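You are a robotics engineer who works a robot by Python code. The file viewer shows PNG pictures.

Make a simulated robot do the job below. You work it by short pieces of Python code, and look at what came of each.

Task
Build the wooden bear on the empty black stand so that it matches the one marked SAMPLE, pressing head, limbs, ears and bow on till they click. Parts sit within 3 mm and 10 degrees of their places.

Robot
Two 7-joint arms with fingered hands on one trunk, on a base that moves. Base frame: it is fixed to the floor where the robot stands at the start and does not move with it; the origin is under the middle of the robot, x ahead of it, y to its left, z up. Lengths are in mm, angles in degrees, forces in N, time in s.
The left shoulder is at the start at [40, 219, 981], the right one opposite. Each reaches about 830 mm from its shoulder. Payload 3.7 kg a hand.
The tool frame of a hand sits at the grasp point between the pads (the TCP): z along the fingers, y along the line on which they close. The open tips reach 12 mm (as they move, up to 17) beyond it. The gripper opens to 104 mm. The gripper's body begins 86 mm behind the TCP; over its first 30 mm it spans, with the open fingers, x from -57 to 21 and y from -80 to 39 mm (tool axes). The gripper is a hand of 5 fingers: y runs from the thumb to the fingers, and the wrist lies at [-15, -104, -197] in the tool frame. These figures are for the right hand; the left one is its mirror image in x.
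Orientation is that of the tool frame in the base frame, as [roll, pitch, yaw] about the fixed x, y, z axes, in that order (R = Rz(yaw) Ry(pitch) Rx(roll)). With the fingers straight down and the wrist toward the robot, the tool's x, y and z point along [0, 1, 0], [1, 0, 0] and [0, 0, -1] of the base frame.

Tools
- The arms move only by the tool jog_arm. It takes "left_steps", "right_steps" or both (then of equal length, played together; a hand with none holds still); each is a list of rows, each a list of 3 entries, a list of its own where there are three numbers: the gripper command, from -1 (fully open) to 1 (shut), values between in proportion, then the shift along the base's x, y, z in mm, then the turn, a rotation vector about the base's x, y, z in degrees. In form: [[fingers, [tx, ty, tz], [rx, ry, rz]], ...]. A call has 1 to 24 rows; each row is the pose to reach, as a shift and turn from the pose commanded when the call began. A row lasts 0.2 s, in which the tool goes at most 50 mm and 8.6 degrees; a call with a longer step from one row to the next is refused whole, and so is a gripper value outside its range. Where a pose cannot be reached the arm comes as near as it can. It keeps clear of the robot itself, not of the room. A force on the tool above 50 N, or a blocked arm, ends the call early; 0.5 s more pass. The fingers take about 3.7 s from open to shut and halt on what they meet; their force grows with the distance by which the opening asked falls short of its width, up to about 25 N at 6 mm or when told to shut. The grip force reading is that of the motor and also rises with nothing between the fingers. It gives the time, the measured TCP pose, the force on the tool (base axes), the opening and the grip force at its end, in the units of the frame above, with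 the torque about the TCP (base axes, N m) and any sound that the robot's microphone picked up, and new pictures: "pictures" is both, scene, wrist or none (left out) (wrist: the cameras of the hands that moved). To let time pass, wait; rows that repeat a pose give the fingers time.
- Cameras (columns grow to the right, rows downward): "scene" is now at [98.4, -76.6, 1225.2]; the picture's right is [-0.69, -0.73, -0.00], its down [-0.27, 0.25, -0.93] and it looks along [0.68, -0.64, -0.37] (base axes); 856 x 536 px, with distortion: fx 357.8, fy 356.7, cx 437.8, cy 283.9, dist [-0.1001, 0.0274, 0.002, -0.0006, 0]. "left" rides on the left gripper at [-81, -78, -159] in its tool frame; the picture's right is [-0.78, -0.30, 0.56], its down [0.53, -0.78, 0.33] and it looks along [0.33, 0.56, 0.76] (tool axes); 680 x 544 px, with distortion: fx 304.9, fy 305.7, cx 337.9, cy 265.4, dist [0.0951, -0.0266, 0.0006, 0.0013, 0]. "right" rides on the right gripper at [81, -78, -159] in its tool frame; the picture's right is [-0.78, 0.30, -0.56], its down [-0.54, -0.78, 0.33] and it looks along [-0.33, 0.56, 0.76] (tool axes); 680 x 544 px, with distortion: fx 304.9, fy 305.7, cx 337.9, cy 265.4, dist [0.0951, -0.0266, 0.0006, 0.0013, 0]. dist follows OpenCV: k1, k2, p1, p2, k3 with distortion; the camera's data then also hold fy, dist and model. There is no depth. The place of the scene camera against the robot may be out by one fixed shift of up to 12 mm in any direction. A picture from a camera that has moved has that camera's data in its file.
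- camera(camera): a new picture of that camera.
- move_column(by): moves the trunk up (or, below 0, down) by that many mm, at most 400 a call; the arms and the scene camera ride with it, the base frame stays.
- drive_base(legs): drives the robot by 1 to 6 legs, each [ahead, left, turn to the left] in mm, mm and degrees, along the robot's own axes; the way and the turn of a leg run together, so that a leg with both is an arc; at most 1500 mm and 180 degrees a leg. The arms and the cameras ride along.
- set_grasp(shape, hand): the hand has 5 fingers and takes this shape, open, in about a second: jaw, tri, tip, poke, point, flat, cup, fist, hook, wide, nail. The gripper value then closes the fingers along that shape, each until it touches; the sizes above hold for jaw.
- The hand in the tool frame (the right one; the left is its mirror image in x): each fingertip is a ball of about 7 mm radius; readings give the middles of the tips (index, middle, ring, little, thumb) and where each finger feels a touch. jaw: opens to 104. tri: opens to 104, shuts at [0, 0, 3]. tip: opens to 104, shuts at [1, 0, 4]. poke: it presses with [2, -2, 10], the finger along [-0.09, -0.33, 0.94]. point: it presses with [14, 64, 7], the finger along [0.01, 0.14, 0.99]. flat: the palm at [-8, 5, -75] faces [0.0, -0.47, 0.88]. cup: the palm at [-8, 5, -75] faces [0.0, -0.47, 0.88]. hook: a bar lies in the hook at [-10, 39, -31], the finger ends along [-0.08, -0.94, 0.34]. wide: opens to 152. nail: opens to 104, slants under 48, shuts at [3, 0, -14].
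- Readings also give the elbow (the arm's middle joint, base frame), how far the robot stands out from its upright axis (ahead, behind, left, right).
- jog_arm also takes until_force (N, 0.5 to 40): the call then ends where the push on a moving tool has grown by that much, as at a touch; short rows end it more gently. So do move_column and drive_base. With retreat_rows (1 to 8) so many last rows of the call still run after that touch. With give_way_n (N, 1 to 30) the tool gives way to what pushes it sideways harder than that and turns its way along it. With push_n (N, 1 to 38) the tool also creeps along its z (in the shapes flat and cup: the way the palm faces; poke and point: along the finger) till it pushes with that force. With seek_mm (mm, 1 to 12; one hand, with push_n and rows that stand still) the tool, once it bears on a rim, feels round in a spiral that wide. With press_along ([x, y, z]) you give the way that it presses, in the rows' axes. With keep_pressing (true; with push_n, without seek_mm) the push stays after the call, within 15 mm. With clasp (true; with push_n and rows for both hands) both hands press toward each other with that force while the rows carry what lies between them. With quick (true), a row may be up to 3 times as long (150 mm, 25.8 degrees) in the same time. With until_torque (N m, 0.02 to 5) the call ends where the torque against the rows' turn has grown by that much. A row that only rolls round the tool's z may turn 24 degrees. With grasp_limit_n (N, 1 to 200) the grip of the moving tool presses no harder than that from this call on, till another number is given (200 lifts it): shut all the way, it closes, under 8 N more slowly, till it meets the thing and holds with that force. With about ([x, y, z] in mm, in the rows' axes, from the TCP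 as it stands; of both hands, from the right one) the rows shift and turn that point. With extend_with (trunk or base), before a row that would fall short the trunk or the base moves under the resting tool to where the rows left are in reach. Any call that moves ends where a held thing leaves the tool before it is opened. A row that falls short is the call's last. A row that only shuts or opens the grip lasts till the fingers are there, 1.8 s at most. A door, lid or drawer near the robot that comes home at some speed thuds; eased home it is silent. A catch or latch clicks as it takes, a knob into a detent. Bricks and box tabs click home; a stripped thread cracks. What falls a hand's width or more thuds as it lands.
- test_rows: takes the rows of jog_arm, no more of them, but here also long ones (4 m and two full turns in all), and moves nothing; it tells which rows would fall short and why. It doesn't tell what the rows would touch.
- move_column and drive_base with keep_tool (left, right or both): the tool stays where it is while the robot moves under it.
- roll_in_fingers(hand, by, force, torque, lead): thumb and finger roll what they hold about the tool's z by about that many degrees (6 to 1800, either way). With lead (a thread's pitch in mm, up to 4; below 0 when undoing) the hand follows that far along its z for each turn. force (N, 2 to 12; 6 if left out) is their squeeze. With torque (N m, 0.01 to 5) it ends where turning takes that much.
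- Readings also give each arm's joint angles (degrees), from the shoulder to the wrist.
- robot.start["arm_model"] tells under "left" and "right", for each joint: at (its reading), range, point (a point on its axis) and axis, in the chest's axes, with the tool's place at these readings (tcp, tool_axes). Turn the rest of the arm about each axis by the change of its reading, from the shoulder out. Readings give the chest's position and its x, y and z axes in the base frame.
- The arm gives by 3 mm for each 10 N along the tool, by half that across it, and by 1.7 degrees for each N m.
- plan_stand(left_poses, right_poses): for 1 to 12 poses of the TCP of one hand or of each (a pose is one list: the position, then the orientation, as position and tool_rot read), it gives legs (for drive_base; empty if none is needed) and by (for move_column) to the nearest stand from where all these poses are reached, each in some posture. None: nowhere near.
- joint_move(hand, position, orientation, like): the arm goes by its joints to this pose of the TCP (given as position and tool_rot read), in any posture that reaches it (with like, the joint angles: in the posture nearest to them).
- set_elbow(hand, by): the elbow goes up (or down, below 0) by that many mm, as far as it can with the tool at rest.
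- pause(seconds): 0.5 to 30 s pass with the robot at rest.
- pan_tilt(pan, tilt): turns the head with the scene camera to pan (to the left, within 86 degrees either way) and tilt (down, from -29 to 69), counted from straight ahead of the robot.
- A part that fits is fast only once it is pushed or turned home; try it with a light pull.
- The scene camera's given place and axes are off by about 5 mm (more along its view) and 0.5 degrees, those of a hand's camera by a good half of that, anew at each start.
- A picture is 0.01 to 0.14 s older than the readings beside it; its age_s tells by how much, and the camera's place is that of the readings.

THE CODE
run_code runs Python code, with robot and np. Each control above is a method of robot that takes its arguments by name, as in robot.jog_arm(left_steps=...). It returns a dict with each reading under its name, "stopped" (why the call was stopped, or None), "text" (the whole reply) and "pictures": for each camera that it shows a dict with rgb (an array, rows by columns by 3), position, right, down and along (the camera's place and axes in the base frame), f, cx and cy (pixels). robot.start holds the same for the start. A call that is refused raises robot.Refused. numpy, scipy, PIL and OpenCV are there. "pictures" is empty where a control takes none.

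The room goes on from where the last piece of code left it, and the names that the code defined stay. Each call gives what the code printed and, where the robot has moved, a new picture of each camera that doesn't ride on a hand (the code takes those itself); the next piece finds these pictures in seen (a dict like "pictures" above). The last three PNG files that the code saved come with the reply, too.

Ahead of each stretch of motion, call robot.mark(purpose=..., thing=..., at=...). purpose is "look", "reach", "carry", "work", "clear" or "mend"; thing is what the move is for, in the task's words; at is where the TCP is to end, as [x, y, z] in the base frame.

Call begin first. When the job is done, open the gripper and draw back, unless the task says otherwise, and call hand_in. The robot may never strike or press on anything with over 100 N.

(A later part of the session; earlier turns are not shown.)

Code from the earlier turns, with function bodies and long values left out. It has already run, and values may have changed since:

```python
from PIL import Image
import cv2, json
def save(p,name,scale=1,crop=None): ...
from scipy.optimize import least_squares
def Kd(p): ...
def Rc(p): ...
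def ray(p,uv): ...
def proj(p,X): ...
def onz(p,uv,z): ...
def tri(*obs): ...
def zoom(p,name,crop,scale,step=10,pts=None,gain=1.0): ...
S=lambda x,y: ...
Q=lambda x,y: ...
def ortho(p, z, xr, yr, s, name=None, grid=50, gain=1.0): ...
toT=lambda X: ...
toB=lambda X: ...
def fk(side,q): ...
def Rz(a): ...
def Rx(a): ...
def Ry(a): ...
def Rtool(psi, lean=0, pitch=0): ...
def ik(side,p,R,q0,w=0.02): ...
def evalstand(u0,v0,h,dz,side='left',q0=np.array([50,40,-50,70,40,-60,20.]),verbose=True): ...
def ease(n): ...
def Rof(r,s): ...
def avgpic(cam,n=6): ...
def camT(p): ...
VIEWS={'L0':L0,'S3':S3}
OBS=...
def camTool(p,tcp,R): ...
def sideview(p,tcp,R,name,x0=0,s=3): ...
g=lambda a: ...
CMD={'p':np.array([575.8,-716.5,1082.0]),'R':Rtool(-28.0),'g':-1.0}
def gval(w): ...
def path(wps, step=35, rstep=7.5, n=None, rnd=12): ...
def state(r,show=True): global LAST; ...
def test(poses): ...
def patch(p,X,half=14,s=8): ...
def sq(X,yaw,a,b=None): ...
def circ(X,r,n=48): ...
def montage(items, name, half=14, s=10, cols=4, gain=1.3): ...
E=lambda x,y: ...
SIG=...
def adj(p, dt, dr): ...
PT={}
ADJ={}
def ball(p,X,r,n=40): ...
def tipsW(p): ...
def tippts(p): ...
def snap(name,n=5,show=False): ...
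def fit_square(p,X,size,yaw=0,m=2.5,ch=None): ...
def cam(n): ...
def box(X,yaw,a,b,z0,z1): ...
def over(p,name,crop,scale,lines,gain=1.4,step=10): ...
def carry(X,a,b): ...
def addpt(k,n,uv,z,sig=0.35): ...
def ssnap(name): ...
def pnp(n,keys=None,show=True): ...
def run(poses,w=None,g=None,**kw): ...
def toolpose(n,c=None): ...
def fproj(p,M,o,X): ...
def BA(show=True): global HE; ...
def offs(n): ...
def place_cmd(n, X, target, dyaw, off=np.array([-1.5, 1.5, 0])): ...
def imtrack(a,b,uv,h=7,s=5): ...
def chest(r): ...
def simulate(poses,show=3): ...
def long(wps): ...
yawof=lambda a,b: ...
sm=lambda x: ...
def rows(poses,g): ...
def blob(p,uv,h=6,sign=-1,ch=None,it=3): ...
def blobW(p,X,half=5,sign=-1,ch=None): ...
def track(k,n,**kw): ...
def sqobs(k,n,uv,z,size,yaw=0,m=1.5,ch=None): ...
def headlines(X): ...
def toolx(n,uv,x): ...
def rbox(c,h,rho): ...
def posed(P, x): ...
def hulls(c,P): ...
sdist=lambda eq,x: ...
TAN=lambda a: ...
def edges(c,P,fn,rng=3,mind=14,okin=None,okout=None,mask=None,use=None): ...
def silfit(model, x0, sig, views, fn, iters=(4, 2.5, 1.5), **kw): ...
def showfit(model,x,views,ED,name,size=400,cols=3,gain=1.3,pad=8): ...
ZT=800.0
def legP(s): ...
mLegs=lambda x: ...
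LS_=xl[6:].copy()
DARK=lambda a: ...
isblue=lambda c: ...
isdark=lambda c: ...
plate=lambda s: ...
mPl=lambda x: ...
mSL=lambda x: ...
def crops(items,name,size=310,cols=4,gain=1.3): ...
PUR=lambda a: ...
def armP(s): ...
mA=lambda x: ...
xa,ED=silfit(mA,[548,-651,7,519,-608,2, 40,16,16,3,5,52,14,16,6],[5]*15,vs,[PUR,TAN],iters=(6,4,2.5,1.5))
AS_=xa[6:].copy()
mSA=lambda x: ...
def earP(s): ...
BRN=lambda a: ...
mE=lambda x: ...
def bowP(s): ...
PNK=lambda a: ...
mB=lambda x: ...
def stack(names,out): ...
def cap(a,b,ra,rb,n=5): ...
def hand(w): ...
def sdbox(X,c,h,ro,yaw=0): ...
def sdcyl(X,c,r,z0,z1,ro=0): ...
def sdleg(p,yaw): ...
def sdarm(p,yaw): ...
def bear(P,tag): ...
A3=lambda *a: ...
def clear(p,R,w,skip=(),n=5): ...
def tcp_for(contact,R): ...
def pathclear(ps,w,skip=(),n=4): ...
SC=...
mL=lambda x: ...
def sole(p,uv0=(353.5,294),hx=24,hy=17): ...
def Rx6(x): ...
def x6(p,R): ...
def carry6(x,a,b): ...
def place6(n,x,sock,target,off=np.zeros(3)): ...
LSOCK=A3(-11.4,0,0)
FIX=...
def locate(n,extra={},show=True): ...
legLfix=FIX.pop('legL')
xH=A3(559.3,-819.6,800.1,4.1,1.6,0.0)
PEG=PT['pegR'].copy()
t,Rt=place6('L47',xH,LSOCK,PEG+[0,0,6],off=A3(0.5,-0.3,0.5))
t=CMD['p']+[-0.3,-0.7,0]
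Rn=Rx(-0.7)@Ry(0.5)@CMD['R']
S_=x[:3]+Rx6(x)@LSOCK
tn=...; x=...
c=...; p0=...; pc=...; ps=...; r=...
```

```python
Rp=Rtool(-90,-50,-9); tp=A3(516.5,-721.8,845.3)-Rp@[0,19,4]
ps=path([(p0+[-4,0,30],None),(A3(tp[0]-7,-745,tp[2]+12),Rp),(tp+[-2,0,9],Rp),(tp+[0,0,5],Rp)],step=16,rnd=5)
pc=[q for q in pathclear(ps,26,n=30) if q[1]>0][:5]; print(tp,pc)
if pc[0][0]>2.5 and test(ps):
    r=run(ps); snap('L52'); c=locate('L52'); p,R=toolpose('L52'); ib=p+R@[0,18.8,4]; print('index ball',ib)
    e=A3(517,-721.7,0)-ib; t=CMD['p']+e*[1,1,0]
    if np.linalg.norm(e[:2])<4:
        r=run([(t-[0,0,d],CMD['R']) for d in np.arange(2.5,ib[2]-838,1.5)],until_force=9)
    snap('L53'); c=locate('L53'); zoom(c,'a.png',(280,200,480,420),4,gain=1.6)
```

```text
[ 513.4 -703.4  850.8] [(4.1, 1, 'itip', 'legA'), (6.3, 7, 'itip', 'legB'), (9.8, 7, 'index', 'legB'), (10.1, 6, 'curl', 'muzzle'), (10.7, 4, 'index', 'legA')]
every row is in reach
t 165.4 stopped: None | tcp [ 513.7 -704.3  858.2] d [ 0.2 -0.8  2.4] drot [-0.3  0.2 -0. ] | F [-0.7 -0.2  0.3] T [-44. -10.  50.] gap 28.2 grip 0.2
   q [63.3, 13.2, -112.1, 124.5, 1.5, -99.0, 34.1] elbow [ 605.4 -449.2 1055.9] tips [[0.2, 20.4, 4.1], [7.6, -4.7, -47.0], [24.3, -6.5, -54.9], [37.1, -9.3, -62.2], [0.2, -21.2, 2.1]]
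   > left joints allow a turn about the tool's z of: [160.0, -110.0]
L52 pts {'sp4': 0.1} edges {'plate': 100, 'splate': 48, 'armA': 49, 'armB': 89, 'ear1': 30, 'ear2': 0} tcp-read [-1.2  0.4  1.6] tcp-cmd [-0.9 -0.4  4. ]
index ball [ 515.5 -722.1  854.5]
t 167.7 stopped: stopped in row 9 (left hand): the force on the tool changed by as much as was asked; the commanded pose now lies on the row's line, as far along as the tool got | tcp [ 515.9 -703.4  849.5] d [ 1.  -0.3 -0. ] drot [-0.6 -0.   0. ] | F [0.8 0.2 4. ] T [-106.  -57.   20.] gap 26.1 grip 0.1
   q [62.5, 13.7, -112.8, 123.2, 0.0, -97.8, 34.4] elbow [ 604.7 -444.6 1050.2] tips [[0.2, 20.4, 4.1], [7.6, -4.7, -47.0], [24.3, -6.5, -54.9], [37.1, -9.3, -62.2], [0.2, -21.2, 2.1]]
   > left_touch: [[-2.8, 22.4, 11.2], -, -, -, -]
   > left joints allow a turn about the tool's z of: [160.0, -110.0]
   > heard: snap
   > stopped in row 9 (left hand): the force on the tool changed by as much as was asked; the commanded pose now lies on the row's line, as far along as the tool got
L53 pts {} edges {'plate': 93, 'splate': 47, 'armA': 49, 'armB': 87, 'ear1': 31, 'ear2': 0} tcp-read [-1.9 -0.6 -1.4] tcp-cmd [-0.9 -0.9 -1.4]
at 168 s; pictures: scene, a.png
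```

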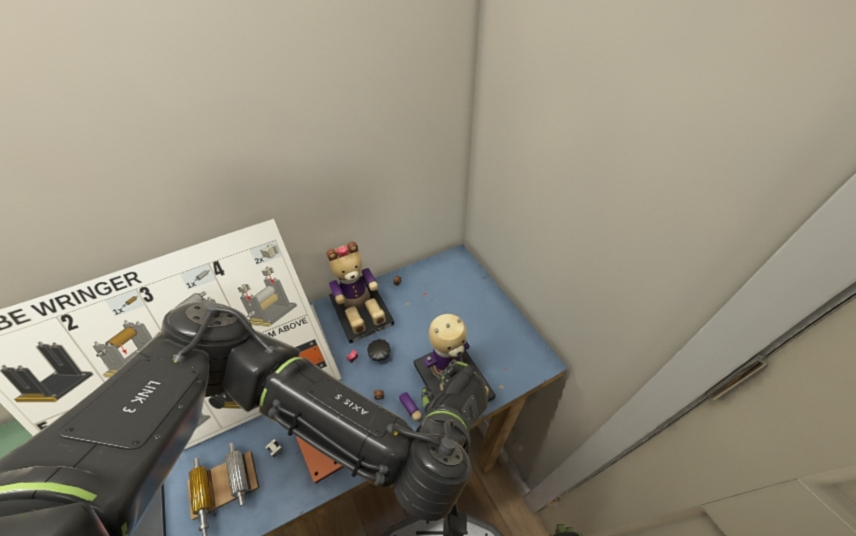

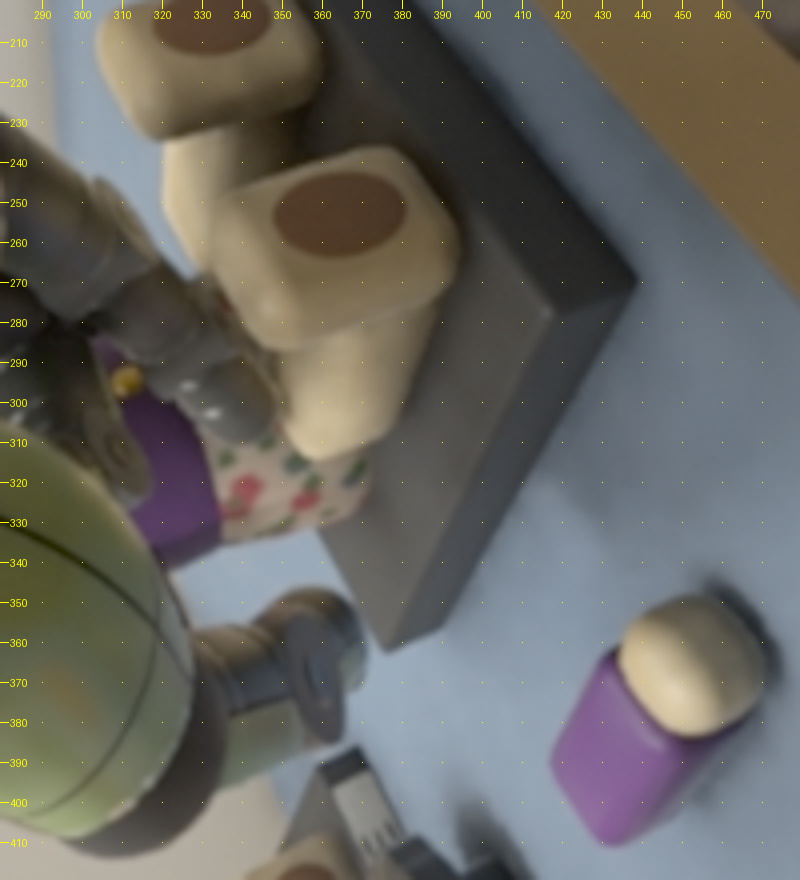

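```python
FIX['legL']=legLfix; FIX['legR']=(posed(legP(LS_),[528.9,-763.5,816,0]),)+legLfix[1:]
ARM={'armA':A3(xa[0],xa[1],ZT,xa[2],0,0),'armB':A3(xa[3],xa[4],ZT,xa[5],0,0)}
for side,vv in (('L',-708.5),('R',-775.7)):
    for psi,leans in ((0,(25,32,40) if side=='L' else (-45,-55,-62)),(-180,(25,32,40) if side=='R' else (-55,))):
        for lean in leans:
            R=Rtool(psi,lean); print(side,psi,lean,'seat',clear(tcp_for([540.5,vv,877.5],R),R,60,n=2),'hover',clear(tcp_for([540.5,vv,889],R),R,50,n=2))
            for k,x in ARM.items():
                R2=Rz(x[3])@R; print('        pick',k,clear(tcp_for(x[:3]+Rz(x[3])@[-26,0,9.5],R2),R2,62,(k,'table'),3))
```

```text
L 0 25 seat [(5.5, 'itip', 'stubs'), (9.2, 'itip', 'torso')] hover [(7.0, 'itip', 'torso'), (7.7, 'index', 'head')]
        pick armA [(8.4, 'thumb', 'armA'), (12.9, 'curl', 'armB'), (13.4, 'thumb', 'table')]
        pick armB [(8.4, 'thumb', 'armB'), (13.4, 'thumb', 'table'), (13.7, 'index', 'armB')]
L 0 32 seat [(5.5, 'itip', 'stubs'), (9.2, 'itip', 'torso')] hover [(7.0, 'itip', 'torso'), (8.3, 'itip', 'head')]
        pick armA [(7.7, 'curl', 'armB'), (8.2, 'thumb', 'armA'), (12.5, 'thumb', 'table')]
        pick armB [(8.2, 'thumb', 'armB'), (12.5, 'thumb', 'table'), (13.6, 'index', 'armB')]
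L 0 40 seat [(5.5, 'itip', 'stubs'), (9.3, 'itip', 'torso')] hover [(7.0, 'itip', 'torso'), (9.1, 'itip', 'head')]
        pick armA [(1.6, 'curl', 'armB'), (8.1, 'thumb', 'armA'), (10.1, 'index', 'ear1')]
        pick armB [(8.1, 'thumb', 'armB'), (11.2, 'thumb', 'table'), (12.3, 'curl', 'table')]
L -180 -55 seat [(4.8, 'ttip', 'stubs'), (9.0, 'ttip', 'torso')] hover [(6.9, 'ttip', 'torso'), (8.6, 'ttip', 'head')]
        pick armA [(-1.2, 'thumb', 'ear1'), (4.6, 'index', 'armB'), (7.2, 'index', 'table')]
        pick armB [(7.3, 'index', 'table'), (8.1, 'thumb', 'armB'), (9.1, 'thumb', 'table')]
R 0 -45 seat [(-28.9, 'cam', 'wallR'), (0.3, 'wrist', 'wallR')] hover [(-28.9, 'cam', 'wallR'), (0.3, 'wrist', 'wallR')]
        pick armA [(-15.9, 'palm', 'stubs'), (-11.8, 'index', 'stubs'), (-11.0, 'palm', 'torso')]
        pick armB [(8.1, 'thumb', 'armB'), (9.1, 'index', 'table'), (9.2, 'index', 'armA')]
R 0 -55 seat [(-36.9, 'cam', 'wallR'), (-24.3, 'wrist', 'wallR')] hover [(-36.9, 'cam', 'wallR'), (-24.3, 'wrist', 'wallR')]
        pick armA [(-18.4, 'palm', 'torso'), (-17.7, 'curl', 'stubs'), (-17.2, 'palm', 'stubs')]
        pick armB [(2.7, 'index', 'armA'), (6.3, 'palm', 'legB'), (7.2, 'index', 'table')]
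R 0 -62 seat [(-39.1, 'cam', 'wallR'), (-38.7, 'wrist', 'wallR')] hover [(-39.1, 'cam', 'wallR'), (-38.7, 'wrist', 'wallR')]
        pick armA [(-22.4, 'palm', 'hips'), (-22.2, 'index', 'hips'), (-19.4, 'palm', 'stubs')]
        pick armB [(-6.4, 'palm', 'legB'), (-2.0, 'index', 'armA'), (5.8, 'index', 'table')]
R -180 25 seat [(4.6, 'ttip', 'stubs'), (9.2, 'ttip', 'torso')] hover [(6.2, 'thumb', 'head'), (6.6, 'ttip', 'head')]
        pick armA [(-24.5, 'palm', 'torso'), (-15.3, 'palm', 'head'), (-13.0, 'wrist', 'head')]
        pick armB [(-2.6, 'wrist', 'head'), (8.4, 'thumb', 'armB'), (10.0, 'palm', 'stubs')]
R -180 32 seat [(4.6, 'ttip', 'stubs'), (9.2, 'ttip', 'torso')] hover [(7.0, 'ttip', 'torso'), (7.5, 'ttip', 'head')]
        pick armA [(-33.1, 'palm', 'torso'), (-16.6, 'wrist', 'head'), (-15.2, 'palm', 'stubs')]
        pick armB [(-19.3, 'wrist', 'head'), (-2.8, 'palm', 'stubs'), (4.2, 'wrist', 'torso')]
R -180 40 seat [(-9.6, 'wrist', 'wallR'), (4.6, 'ttip', 'stubs')] hover [(-9.6, 'wrist', 'wallR'), (7.1, 'ttip', 'torso')]
        pick armA [(-31.3, 'palm', 'torso'), (-18.3, 'palm', 'stubs'), (-16.0, 'thumb', 'stubs')]
        pick armB [(-30.7, 'wrist', 'head'), (-17.0, 'palm', 'stubs'), (-14.2, 'wrist', 'torso')]
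at 168 s; pictures: none, as the robot has not moved
```

```python
x=ARM['armB']; best=[]
for psi in (-180,-174):
  for lean in (14,17,20,23,26):
    for pit in (0,3,6):
        R=Rtool(psi,lean,pit); R2=Rz(x[3])@R
        a=clear(tcp_for([540.5,-775.7,877.5],R),R,60,n=1)[0]; b=clear(tcp_for([540.5,-775.7,888],R),R,50,n=1)[0]; c_=min(clear(tcp_for(x[:3]+Rz(x[3])@[-26,0,9.5+dz],R2),R2,62,('armB','table'),1)[0] for dz in (0,10,20))
        best.append((min(a[0]+2,b[0],c_[0]),psi,lean,pit,a,b,c_))
for b in sorted(best,reverse=True)[:8]: print(b)
Rg=Rtool(-180,21,2); R2=Rz(x[3])@Rg; tg=tcp_for(x[:3]+Rz(x[3])@[-26,0,9.5],R2)
wps=[(CMD['p']+[-14,10,22],CMD['R']),((485,-625,885),Rtool(-120,-10)),(tg+[0,0,60],R2),(tg,R2),(tg+[0,0,70],R2),((455,-640,900),Rg),((455,-800,900),Rg),((540,-800,895),Rg),((540,-776,881),Rg)]
test(long(wps)); ps=path(wps); print(pathclear(ps,55,('armB','table'),8)); simulate(ps,4)
```

```text
(6.2, -180, 20, 3, (4.2, 'ttip', 'stubs'), (6.3, 'thumb', 'head'), (8.3, 'thumb', 'armB'))
(5.6, -180, 17, 3, (4.2, 'ttip', 'stubs'), (5.6, 'thumb', 'head'), (8.4, 'thumb', 'armB'))
(5.4, -180, 20, 0, (4.7, 'ttip', 'stubs'), (5.4, 'thumb', 'head'), (8.6, 'thumb', 'armB'))
(5.2, -180, 20, 6, (3.8, 'ttip', 'stubs'), (5.2, 'ttip', 'stubs'), (8.2, 'thumb', 'armB'))
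(5.2, -180, 17, 6, (3.8, 'ttip', 'stubs'), (5.2, 'ttip', 'stubs'), (8.3, 'thumb', 'armB'))
(5.2, -180, 14, 6, (3.8, 'ttip', 'stubs'), (5.2, 'ttip', 'stubs'), (8.4, 'thumb', 'armB'))
(5.1, -180, 23, 6, (3.8, 'ttip', 'stubs'), (5.1, 'ttip', 'stubs'), (8.0, 'wrist', 'head'))
(4.9, -180, 14, 3, (4.2, 'ttip', 'stubs'), (4.9, 'thumb', 'head'), (8.5, 'thumb', 'armB'))
left hand would fall short: row 8 (row 8: joint 2 at its end (1 is at the shoulder); short by 18.0 mm and 0.0 degrees; another posture of the arm reaches the last pose; with extend_with the robot looks for a place from which the rows are in reach)
[(1.8, 29, 'ttip', 'stubs'), (5.1, 0, 'itip', 'legB'), (6.6, 29, 'ttip', 'torso'), (8.2, 0, 'index', 'legA'), (9.3, 29, 'thumb', 'head'), (9.9, 17, 'thumb', 'armB'), (11.6, 0, 'index', 'legB'), (11.7, 24, 'thumb', 'muzzle')]
0 [ 506. -697.  863.] -90 e 0.0 [  63.   13. -112.  126.    1. -102.   34.] elb [ 605. -450. 1050.]
4 [ 492. -655.  879.] -108 e 0.0 [  71.   36. -105.  139.   23.  -69.   25.] elb [ 640. -335. 1106.]
8 [ 486. -623.  883.] -128 e 0.0 [  84.   47. -110.  130.   75.  -39.  -18.] elb [ 642. -279. 1170.]
12 [ 491. -617.  878.] -154 e 0.0 [  82.   36. -104.  110.  112.  -61.  -59.] elb [ 652. -339. 1156.]
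16 [ 495. -612.  852.] -176 e 0.0 [  77.   22. -106.   91.  121.  -82.  -79.] elb [ 644. -414. 1129.]
20 [ 472. -628.  893.] -178 e 0.0 [  81.   19. -103.   95.  123.  -84.  -74.] elb [ 644. -433. 1148.]
24 [ 455. -757.  900.] -180 e 0.0 [  80.   -6. -100.   62.  127.  -92.  -80.] elb [ 585. -556. 1142.]
27 [ 516. -800.  896.] -180 e 3.3 [  76.  -20.  -93.   25.  116. -107.  -97.] elb [ 528. -610. 1130.]
28 [ 540. -791.  890.] -180 e 4.9 [  75.  -20.  -91.   20.  112. -109. -102.] elb [ 527. -610. 1127.]
29 [ 540. -776.  881.] -180 e 0.0 [  74.  -16.  -91.   26.  112. -108. -100.] elb [ 541. -596. 1120.]
at 168 s; pictures: scene
```

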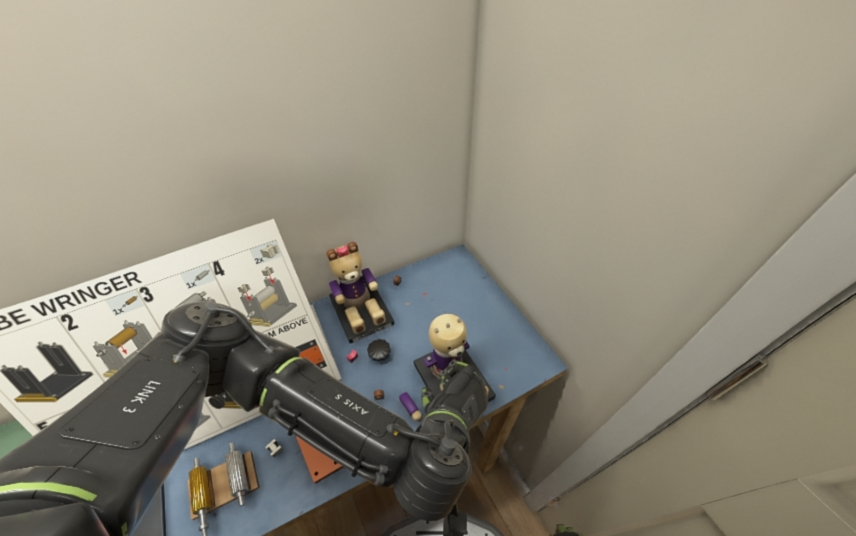

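```python
Rg=Rtool(-180,18,2.5); R2=Rz(x[3])@Rg; cg=x[:3]+Rz(x[3])@[-26,0,9.3]; tg=tcp_for(cg,R2); th=tcp_for([540.5,-775.7,888],Rg)
wps=[(CMD['p']+[-12,6,22],CMD['R']),((485,-640,885),Rtool(-120,-18)),(tg+[-4,0,62],Rz(8)@R2),(tg+[0,0,28],R2),(tg,R2),(tg+[0,0,70],R2),((458,-640,900),Rg),((458,-786,897),Rg),(th+[-4,-9,4],Rg),(th,Rg),(th-[0,0,16],Rg),(th+[0,-8,20],Rg),(th+[0,-8,90],Rg)]
ok=test(long(wps)); print(pathclear(path(wps[:10]),48,('armB','table'),6))
ps=path(wps[:4],step=25); pc=pathclear(ps,np.minimum(64,26+6*np.arange(len(ps)))); print(len(ps),pc)
robot.mark(purpose='reach',thing='arm',at=list(toB(tg)))
if ok and pc[0][0]>0:
    r=run(ps,w=63); snap('L54'); c=locate('L54'); save(c,'l.png',1.6)
```

```text
every row is in reach
[(5.3, 27, 'thumb', 'head'), (5.5, 0, 'itip', 'legB'), (6.5, 27, 'ttip', 'stubs'), (6.6, 27, 'ttip', 'torso'), (7.6, 27, 'ttip', 'head'), (8.1, 16, 'thumb', 'armB')]
18 [(5.0, 0, 'itip', 'legB'), (7.5, 0, 'index', 'legB'), (12.5, 0, 'index', 'legA'), (16.2, 0, 'curl', 'muzzle')]
t 172.4 stopped: None | tcp [ 495.8 -613.5  838.8] d [ 1.  -2.1 -2. ] drot [0.2 0.5 0. ] | F [-0.2 -0.8  0.7] T [-14. -17. -20.] gap 65.4 grip 0.0
   q [81.8, 21.1, -114.1, 90.5, 126.3, -74.6, -85.9] elbow [ 646.  -419.9 1150.4] tips [[-0.3, 39.1, 4.5], [7.6, -4.7, -47.0], [24.3, -6.5, -54.9], [37.1, -9.3, -62.2], [0.0, -39.8, 3.7]]
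   > left joints allow a turn about the tool's z of: [120.0, -60.0]
L54 pts {'sp4': 0.4} edges {'plate': 0, 'armA': 17, 'armB': 71, 'ear1': 51, 'legL': 0, 'legR': 0} tcp-read [-0.3  1.2 -0.1] tcp-cmd [ 0.7 -0.8 -2. ]
at 172 s; pictures: scene, l.png
```

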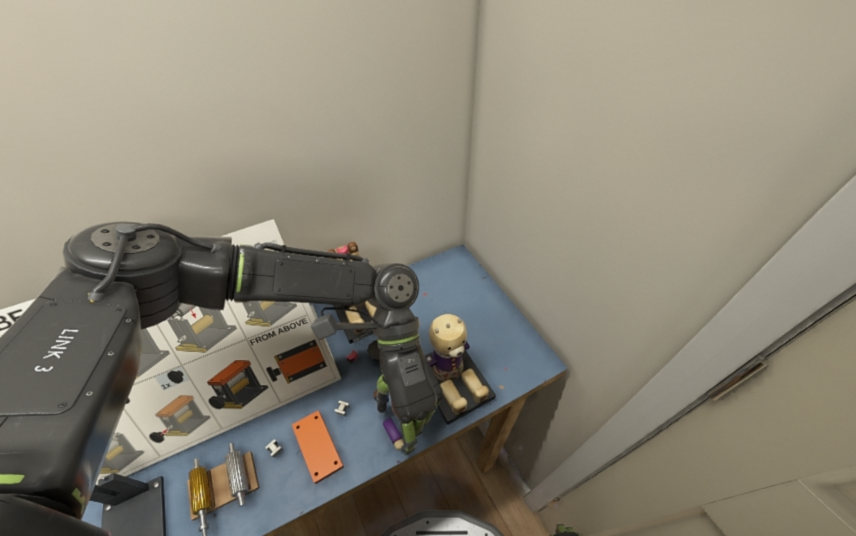

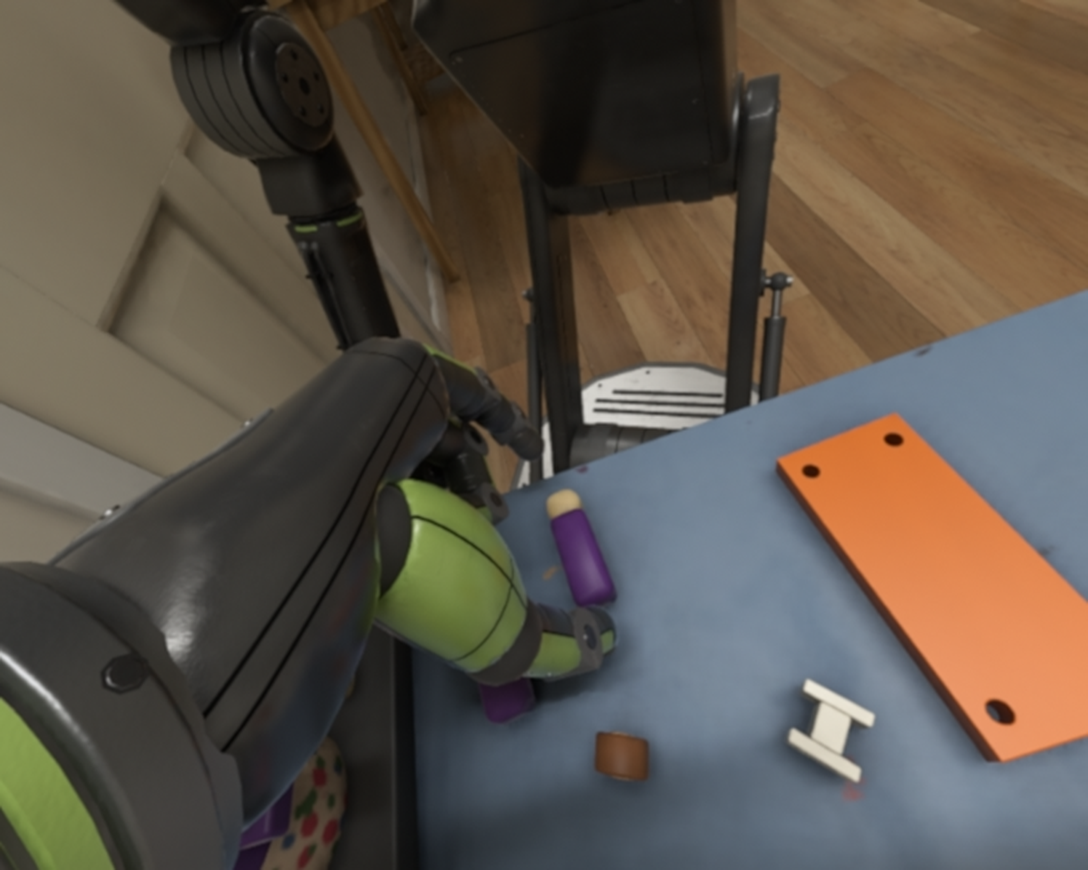

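```python
mAr=lambda x:[posed(armP(AS_),x)]
def tcp_for(contact,R): return np.array(contact)-R@[-0.2,-0.3,3.6]
cg[2]=809.8
t=tcp_for(cg,R2)-offs('L54')*[1,1,0.7]; p0=CMD['p'].copy()
r=run([(A3(t[0],t[1],p0[2]+(t[2]-p0[2])*s),CMD['R']) for s in (0.35,0.7,0.9,1)])
snap('L55'); c=locate('L55'); p,R=toolpose('L55'); e=tcp_for(cg,R)-p; print('to go',e)
if np.linalg.norm(e)<3:
    r=run([(CMD['p']+e,CMD['R'])]*2,g=1,grasp_limit_n=18)
    snap('L56'); FIX.pop('armB'); c=locate('L56')
    okA=dict(okin=lambda c:c[0]>c[1]+8)
    v1=[(cam('L55'),[0])]; x55,E1=silfit(mAr,ARM['armB'],[2,2,.3,2,.3,.3],v1,[PUR,TAN],iters=(3,1.5),**okA); v2=[(c,[0])]; x56,E2=silfit(mAr,ARM['armB'],[2,2,.3,2,.3,.3],v2,[PUR,TAN],iters=(4,2,1.5),**okA); print(x55,x56)
    showfit(mAr,x56,v1+v2,E1+E2,'b.png',600,2,gain=1.5,pad=25)
```

```text
t 173.5 stopped: None | tcp [ 493.5 -612.1  814.6] d [-0.8 -1.9  0. ] drot [0.1 0.3 0.1] | F [0.6 0.2 4.9] T [  -1. -175.  -30.] gap 65.3 grip 0.0
   q [79.8, 19.9, -116.0, 88.2, 125.6, -72.7, -87.7] elbow [ 643.6 -425.2 1139.7] tips [[-0.3, 39.1, 4.5], [7.6, -4.7, -47.0], [24.3, -6.5, -54.9], [37.1, -9.3, -62.2], [-0.8, -40.2, 3.0]]
   > left_touch: [-, -, -, -, [4.6, -43.4, 11.5]]
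   > left joints allow a turn about the tool's z of: [110.0, -60.0]
L55 pts {} edges {'plate': 0, 'armA': 13, 'armB': 74, 'ear1': 53, 'legL': 0, 'legR': 0} tcp-read [-0.2  0.1  0.2] tcp-cmd [-1.  -1.8  0.2]
to go [ 1.7  1.  -1.7]
t 174.3 stopped: None | tcp [ 498.  -612.2  813.3] d [ 1.9 -2.9  0.4] drot [ 0.1 -0.2  0.1] | F [1.9 0.2 7.1] T [  -7. -327.  -30.] gap 49.9 grip 3.3
   q [79.9, 20.0, -116.1, 88.0, 125.2, -72.7, -87.7] elbow [ 643.7 -425.4 1141.8] tips [[0.2, 28.6, 3.3], [7.6, -4.7, -47.0], [24.3, -6.5, -54.9], [37.1, -9.3, -62.2], [0.1, -36.9, 3.0]]
   > left_touch: [[-0.5, 22.0, 3.6], -, -, -, [4.3, -39.1, 10.1]]
   > left joints allow a turn about the tool's z of: [110.0, -60.0]
L56 pts {} edges {'plate': 0, 'armA': 8, 'ear1': 52, 'legL': 0, 'legR': 0} tcp-read [ 0.5 -0.1 -0.4] tcp-cmd [ 2.5 -3.  -0. ]
n 81 median|res| px 0.14
n 85 median|res| px 0.19
[ 520.5 -608.2  799.2    3.8   -0.1   -0.5] [ 524.5 -607.4  799.7    5.     0.    -5.7]
at 174 s; pictures: scene, b.png
```

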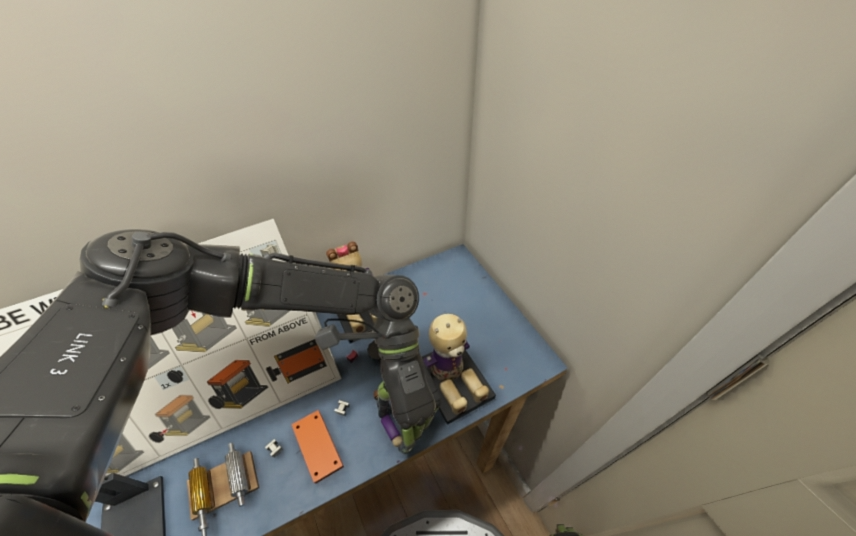

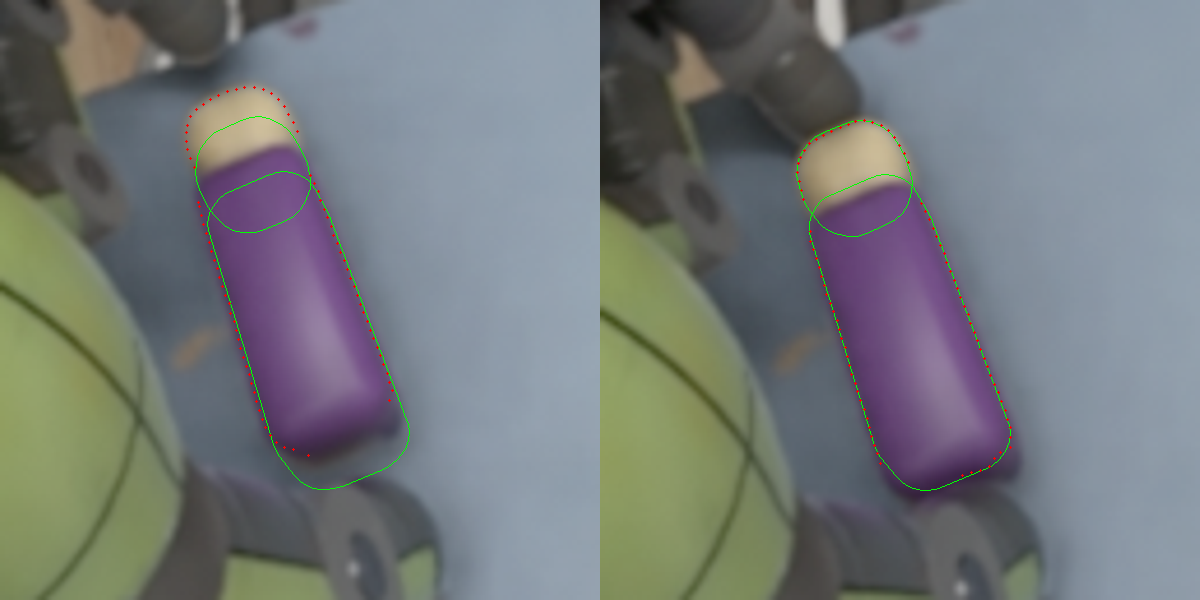

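```python
Rg=Rtool(-180,18,0); R2=Rz(ARM['armB'][3])@Rg; t=CMD['p']+[0.3,0.6,2.0]
r=run([(t,R2)]*2,w=56)
r=run([(t,R2)]*2,g=1,grasp_limit_n=18)
snap('L57'); c=locate('L57'); x0=ARM['armB']+[3.3,0.3,0,0,0,0]
v2=[(c,[0])]; x57,E2=silfit(mAr,x0,[2,2,0,2,0,0],v2,[PUR,TAN],iters=(4,2,1.5),**okA); print(x57)
v1=[(cam('L55'),[0])]; x55,E1=silfit(mAr,ARM['armB'],[2,2,0,2,0,0],v1,[PUR,TAN],iters=(3,1.5),**okA); print(x55-ARM['armB'])
showfit(mAr,x57,v2,E2,'b.png',700,1,gain=1.5,pad=25)
```

```text
t 175.2 stopped: None | tcp [ 497.5 -610.6  813.3] d [ 1.2 -1.9 -1.6] drot [0.2 0.5 0.1] | F [-0.2 -0.3 -0.1] T [ 2. 10. 10.] gap 55.9 grip 0.0
   q [80.6, 19.9, -116.7, 89.5, 123.7, -71.4, -85.7] elbow [ 646.1 -424.7 1143.3] tips [[0.1, 33.9, 4.4], [7.6, -4.7, -47.0], [24.3, -6.5, -54.9], [37.1, -9.3, -62.2], [0.3, -38.0, 2.5]]
   > left joints allow a turn about the tool's z of: [120.0, -60.0]
t 176.5 stopped: None | tcp [ 497.7 -610.7  813.5] d [ 1.4 -2.  -1.4] drot [0.2 0.5 0.1] | F [-0.5  0.6  0.5] T [ -7. -29.  30.] gap 44.9 grip 18.2
   q [80.6, 19.9, -116.7, 89.6, 123.7, -71.4, -85.7] elbow [ 646.1 -424.7 1143.3] tips [[-1.1, 28.8, 4.5], [8.0, -4.1, -53.6], [25.2, -6.9, -61.0], [36.2, -7.0, -68.2], [0.1, -32.1, 2.7]]
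   > left_mean force: [0.07, -0.17, 0.46]
   > left_touch: [[-0.7, 26.3, 3.9], -, -, -, [-0.3, -27.3, 3.3]]
   > left joints allow a turn about the tool's z of: [120.0, -60.0]
L57 pts {} edges {'plate': 0, 'armA': 17, 'ear1': 45, 'legL': 0, 'legR': 0} tcp-read [-0.8  0.3 -0.5] tcp-cmd [ 0.6 -1.7 -1.9]
n 82 median|res| px 0.21
[ 522.9 -606.3  800.     3.6    0.     0. ]
n 81 median|res| px 0.12
[ 0.3 -0.2  0.  -0.7  0.   0. ]
at 176 s; pictures: scene, b.png
```

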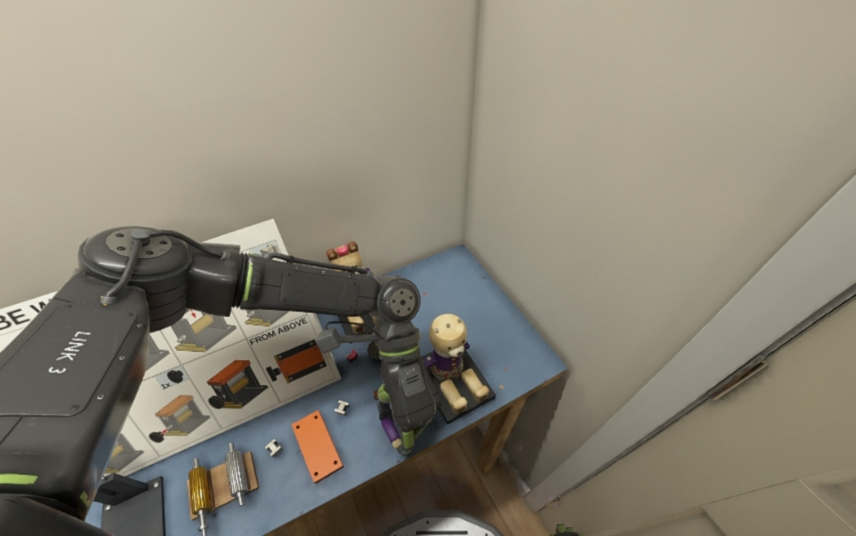

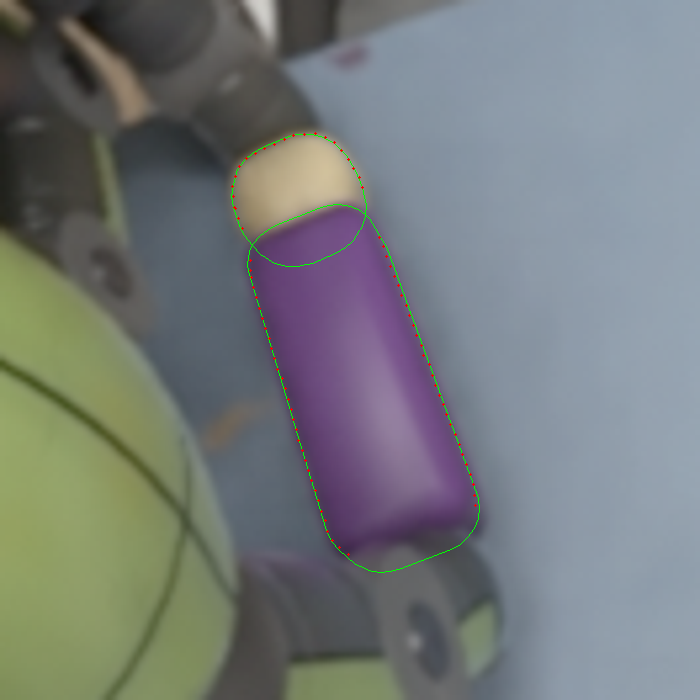

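```python
ASOCK=A3(-7.9,0,0); xH=x57-[0.2,0,0,0,0,0]; PEG=A3(558.4,-775.7,874.7)
HP=np.array([onz(cam('L39'),uv,951.0) for uv in [(353,335),(325.8,321.6),(302.5,309.5)]]); print('head pegs',HP)
t,Rt=place6('L57',xH,ASOCK,PEG+[0,0,6],off=A3(0.5,-0.5,0)); print(t)
p0=CMD['p'].copy(); SC.pop('armB')
ps=path([(p0+[-2,4,50],None),((460,-635,897),Rt),((460,-787,898),Rt),(t+[-6,-8,5],Rt),(t,Rt)],step=26)
pc=pathclear(ps,46); print(len(ps),pc)
robot.mark(purpose='carry',thing='arm',at=list(toB(t-[0,0,13])))
if pc[0][0]>2.5 and test(ps):
    r=run(ps); snap('L58'); c=locate('L58'); x=carry6(xH,cam('L57'),c); print(x,'socket',x[:3]+Rx6(x)@ASOCK,PEG)
    save(c,'l.png',1.5); over(c,'a.png',(290,250,500,420),5,[sq(PEG,0,5.6)]+[sq(h,0,4.5) for h in HP],gain=1.5)
```

```text
head pegs [[ 558.4 -722.3  951. ]
 [ 558.4 -741.9  951. ]
 [ 558.1 -761.7  951. ]]
[ 539.8 -777.7  893.7]
15 [(3.5, 14, 'thumb', 'head'), (4.3, 14, 'ttip', 'head'), (6.1, 14, 'ttip', 'torso'), (9.9, 8, 'thumb', 'muzzle')]
every row is in reach
t 180.4 stopped: None | tcp [ 541.4 -779.4  890.3] d [ 1.6 -1.7 -3.4] drot [0.1 0.3 0.4] | F [-0.2 -0.3  0.3] T [ 14.  17. -10.] gap 43.5 grip 17.5
   q [77.3, -10.3, -94.5, 38.2, 117.8, -102.1, -95.0] elbow [ 567.9 -575.7 1132.6] tips [[1.0, 29.2, 4.0], [8.2, -2.6, -57.6], [25.8, -5.5, -64.7], [37.3, -6.1, -70.3], [0.7, -32.0, 3.5]]
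   > left_touch: [[1.4, 25.4, 3.4], -, -, -, [0.8, -27.3, 3.1]]
   > left joints allow a turn about the tool's z of: [10.0, -210.0]
L58 pts {'spot': 0.3, 'dot': 0.2, 'sp4': 0.3} edges {'plate': 38, 'armA': 54, 'ear1': 38, 'legL': 7, 'legR': 2} tcp-read [-0.1 -1.3 -1. ] tcp-cmd [ 1.5 -3.1 -4.4]
[ 566.3 -776.9  878.     0.2   -0.    -0.2] socket [ 558.4 -777.   878. ] [ 558.4 -775.7  874.7]
at 180 s; pictures: scene, l.png, a.png
```

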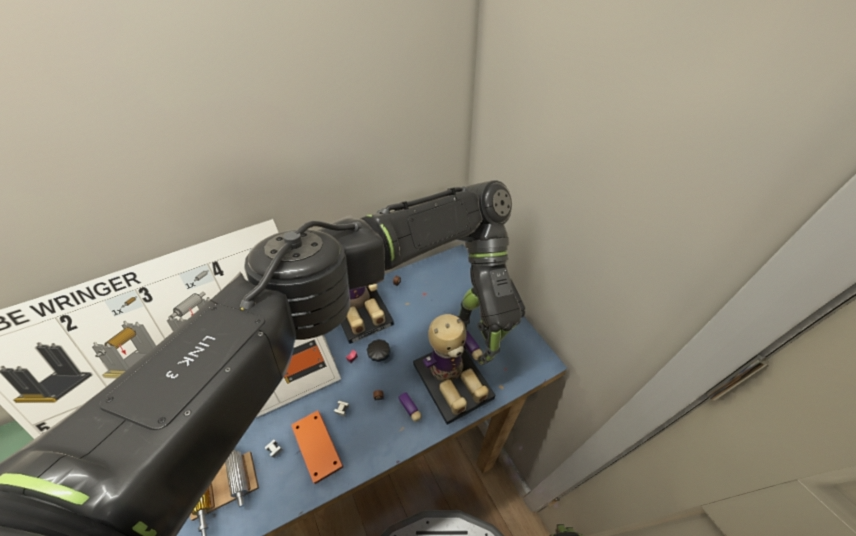

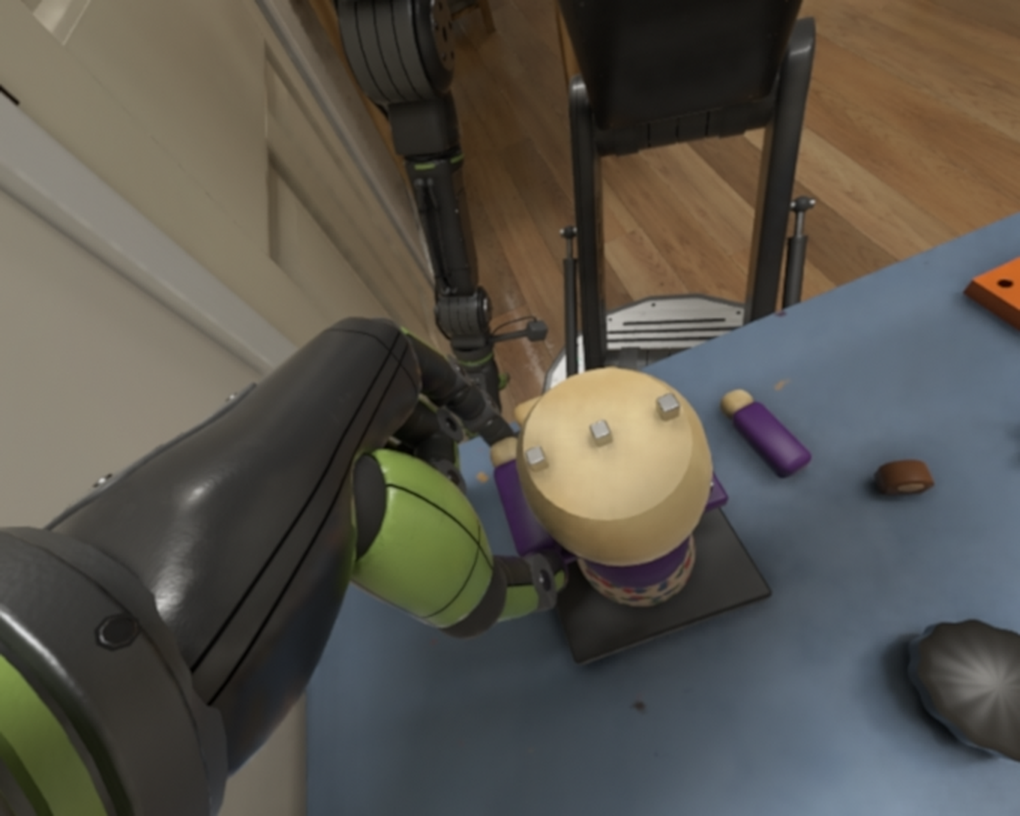

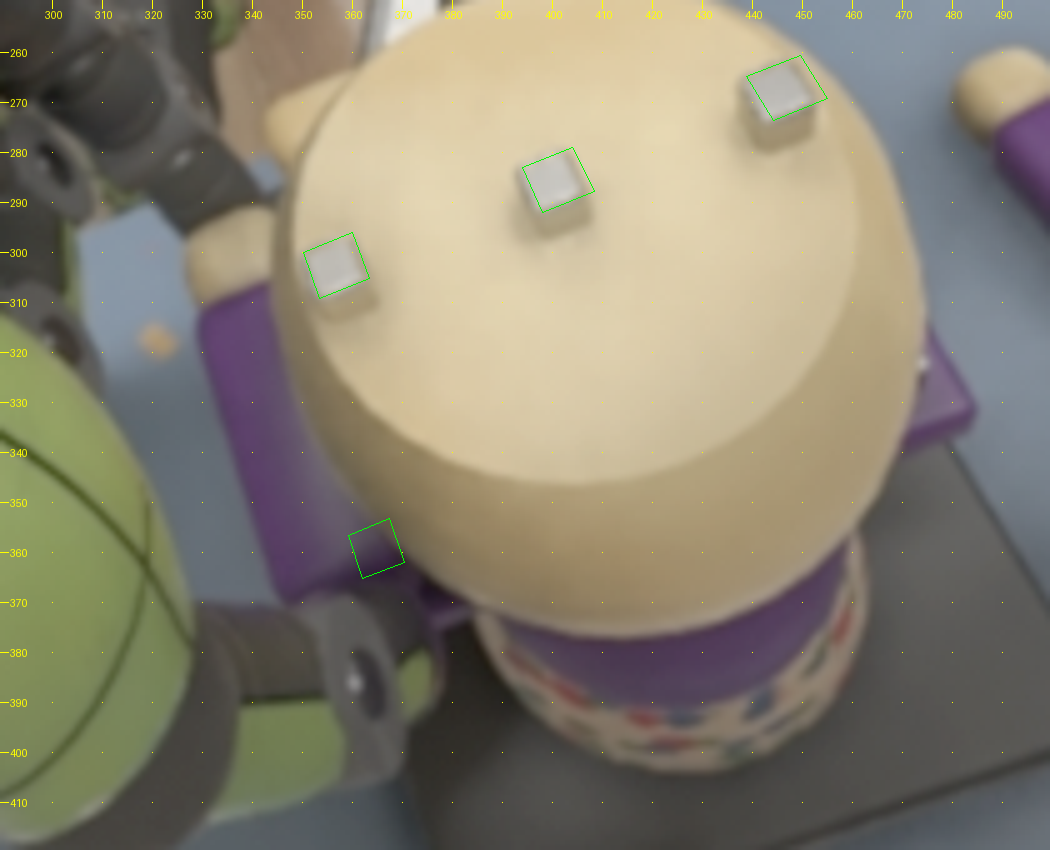

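```python
for k,uv39,uv in zip(('hL','hC','hR'),[(353,335),(325.8,321.6),(302.5,309.5)],[(445.3,267.4),(400.2,285.6),(356.3,302.8)]):
    OBS[k]={'L39':uv39,'L58':uv}; PT[k],e=tri((cam('L39'),uv39),(cam('L58'),uv)); SIG[k]=0.6; print(k,PT[k],e)
S58=ssnap('S58'); x=carry6(xH,cam('L57'),cam('L58'))
showfit(mAr,x,[(cam('L58'),[0]),(S58,[0])],None,'a.png',600,2,gain=1.6,pad=10)
```

```text
hL [ 558.3 -722.7  950.6] [0.2, 0.2]
hC [ 558.4 -742.2  950.7] [0.1, 0.1]
hR [ 558.1 -761.9  950.8] [0.0, 0.0]
scene shift [-0.5  0.8]
at 180 s; pictures: a.png
```

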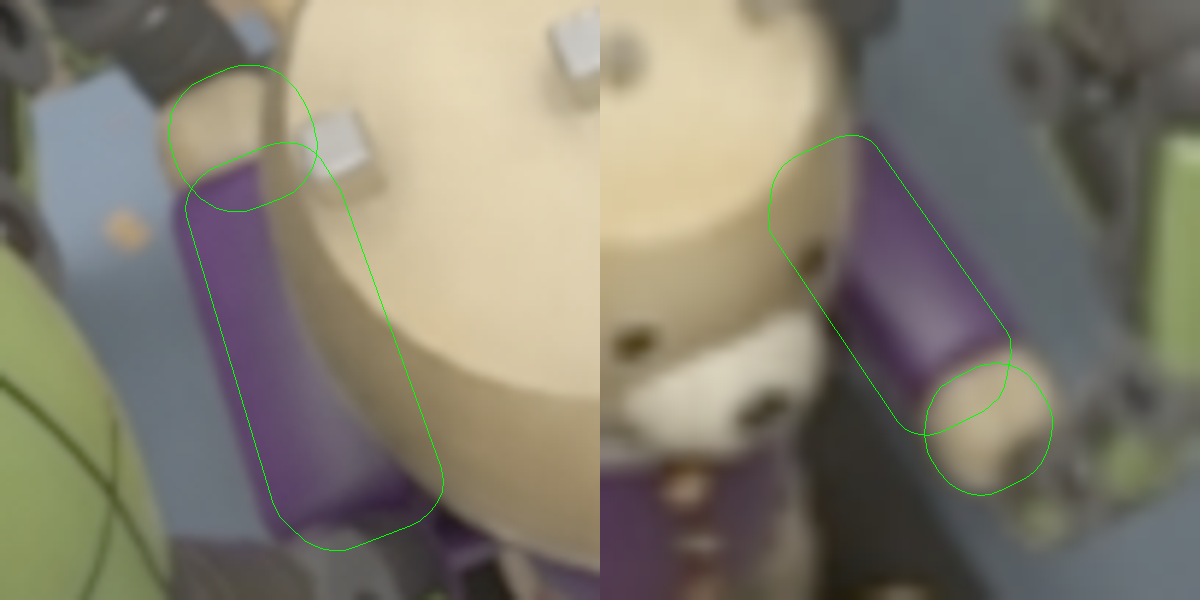

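```python
def slocate(n,pts={}):
    q=dict(ADJ['S3']); q['rgb']=VIEWS[n]['rgb']; c=lambda x: adj(q,x[:3],x[3:]); x=np.zeros(6)
    for rng in (3,1.5):
        cc=c(x); ED={k:edges(cc,P,fn,rng,**kw) for k,(P,fn,kw) in FIX.items()}
        def f(y):
            x=y-1; cc=c(x); res=[x[:3]/1.5,x[3:]/0.15]+[(proj(cc,PT[k])[0]-uv)/0.3 for k,uv in pts.items()]
            for k,e in ED.items():
                m=sum(map(len,e))
                for (V,eq),p_ in zip(hulls(cc,FIX[k][0]),e):
                    if len(p_): res.append(np.tanh(sdist(eq,p_))/(0.3*np.sqrt(max(1,m/6))))
            return np.concatenate(res)
        x=least_squares(f,x+1,diff_step=2e-3,max_nfev=12).x-1
    ADJ[n]=c(x); return ADJ[n]
S58=slocate('S58'); c=locate('L58',{k:OBS[k]['L58'] for k in('hL','hC','hR')}); x=carry6(xH,cam('L57'),c)
vs=[(c,[0]),(S58,[0])]
mAc=lambda y:[posed([q-[-26,0,8.7] for q in armP(AS_)],y)]
y0=np.r_[x[:3]+Rx6(x)@[-26,0,8.7],x[3:]]
y,ED=silfit(mAc,y0,[.4,2,.4,1.5,0,0.3],vs,[PUR,TAN],iters=(4,2,1.5),okin=lambda c:c[0]>c[1]+8,okout=lambda c:c[2]>=c[0]-4); print(y0,y,'socket',y[:3]+Rx6(y)@[18.1,0,-8.7])
showfit(mAc,y,vs,ED,'a.png',600,2,gain=1.6,pad=10)
a=np.hstack([cv2.resize(VIEWS[n]['rgb'][260:410,300:400],None,fx=6,fy=6,interpolation=cv2.INTER_CUBIC) for n in('L57','L58')]); Image.fromarray((255*(a/255.)**(1/1.8)).astype(np.uint8)).save('b.png')
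print([imtrack(VIEWS['L57'],VIEWS['L58'],uv,6,4) for uv in [(337,309),(363,386),(322,268),(352,368)]])
```

```text
L58 pts {'spot': 0.2, 'dot': 0.2, 'sp4': 0.3, 'hL': 0.2, 'hC': 0.0, 'hR': 0.1} edges {'plate': 38, 'armA': 54, 'ear1': 38, 'legL': 7, 'legR': 2} tcp-read [-0.1 -1.3 -1. ] tcp-cmd [ 1.5 -3.  -4.4]
n 59 median|res| px 0.22
[ 540.3 -777.   886.6    0.2   -0.1   -0.2] [ 538.5 -778.4  886.8   -0.3   -0.1   -0.2] socket [ 556.7 -778.5  878.2]
[(array([-1.7,  0.9]), 0.96), (array([-2. ,  0.6]), 0.91), (array([-2.1,  1.4]), 0.95), (array([-1.5,  0.2]), 0.75)]
at 180 s; pictures: a.png, b.png
```

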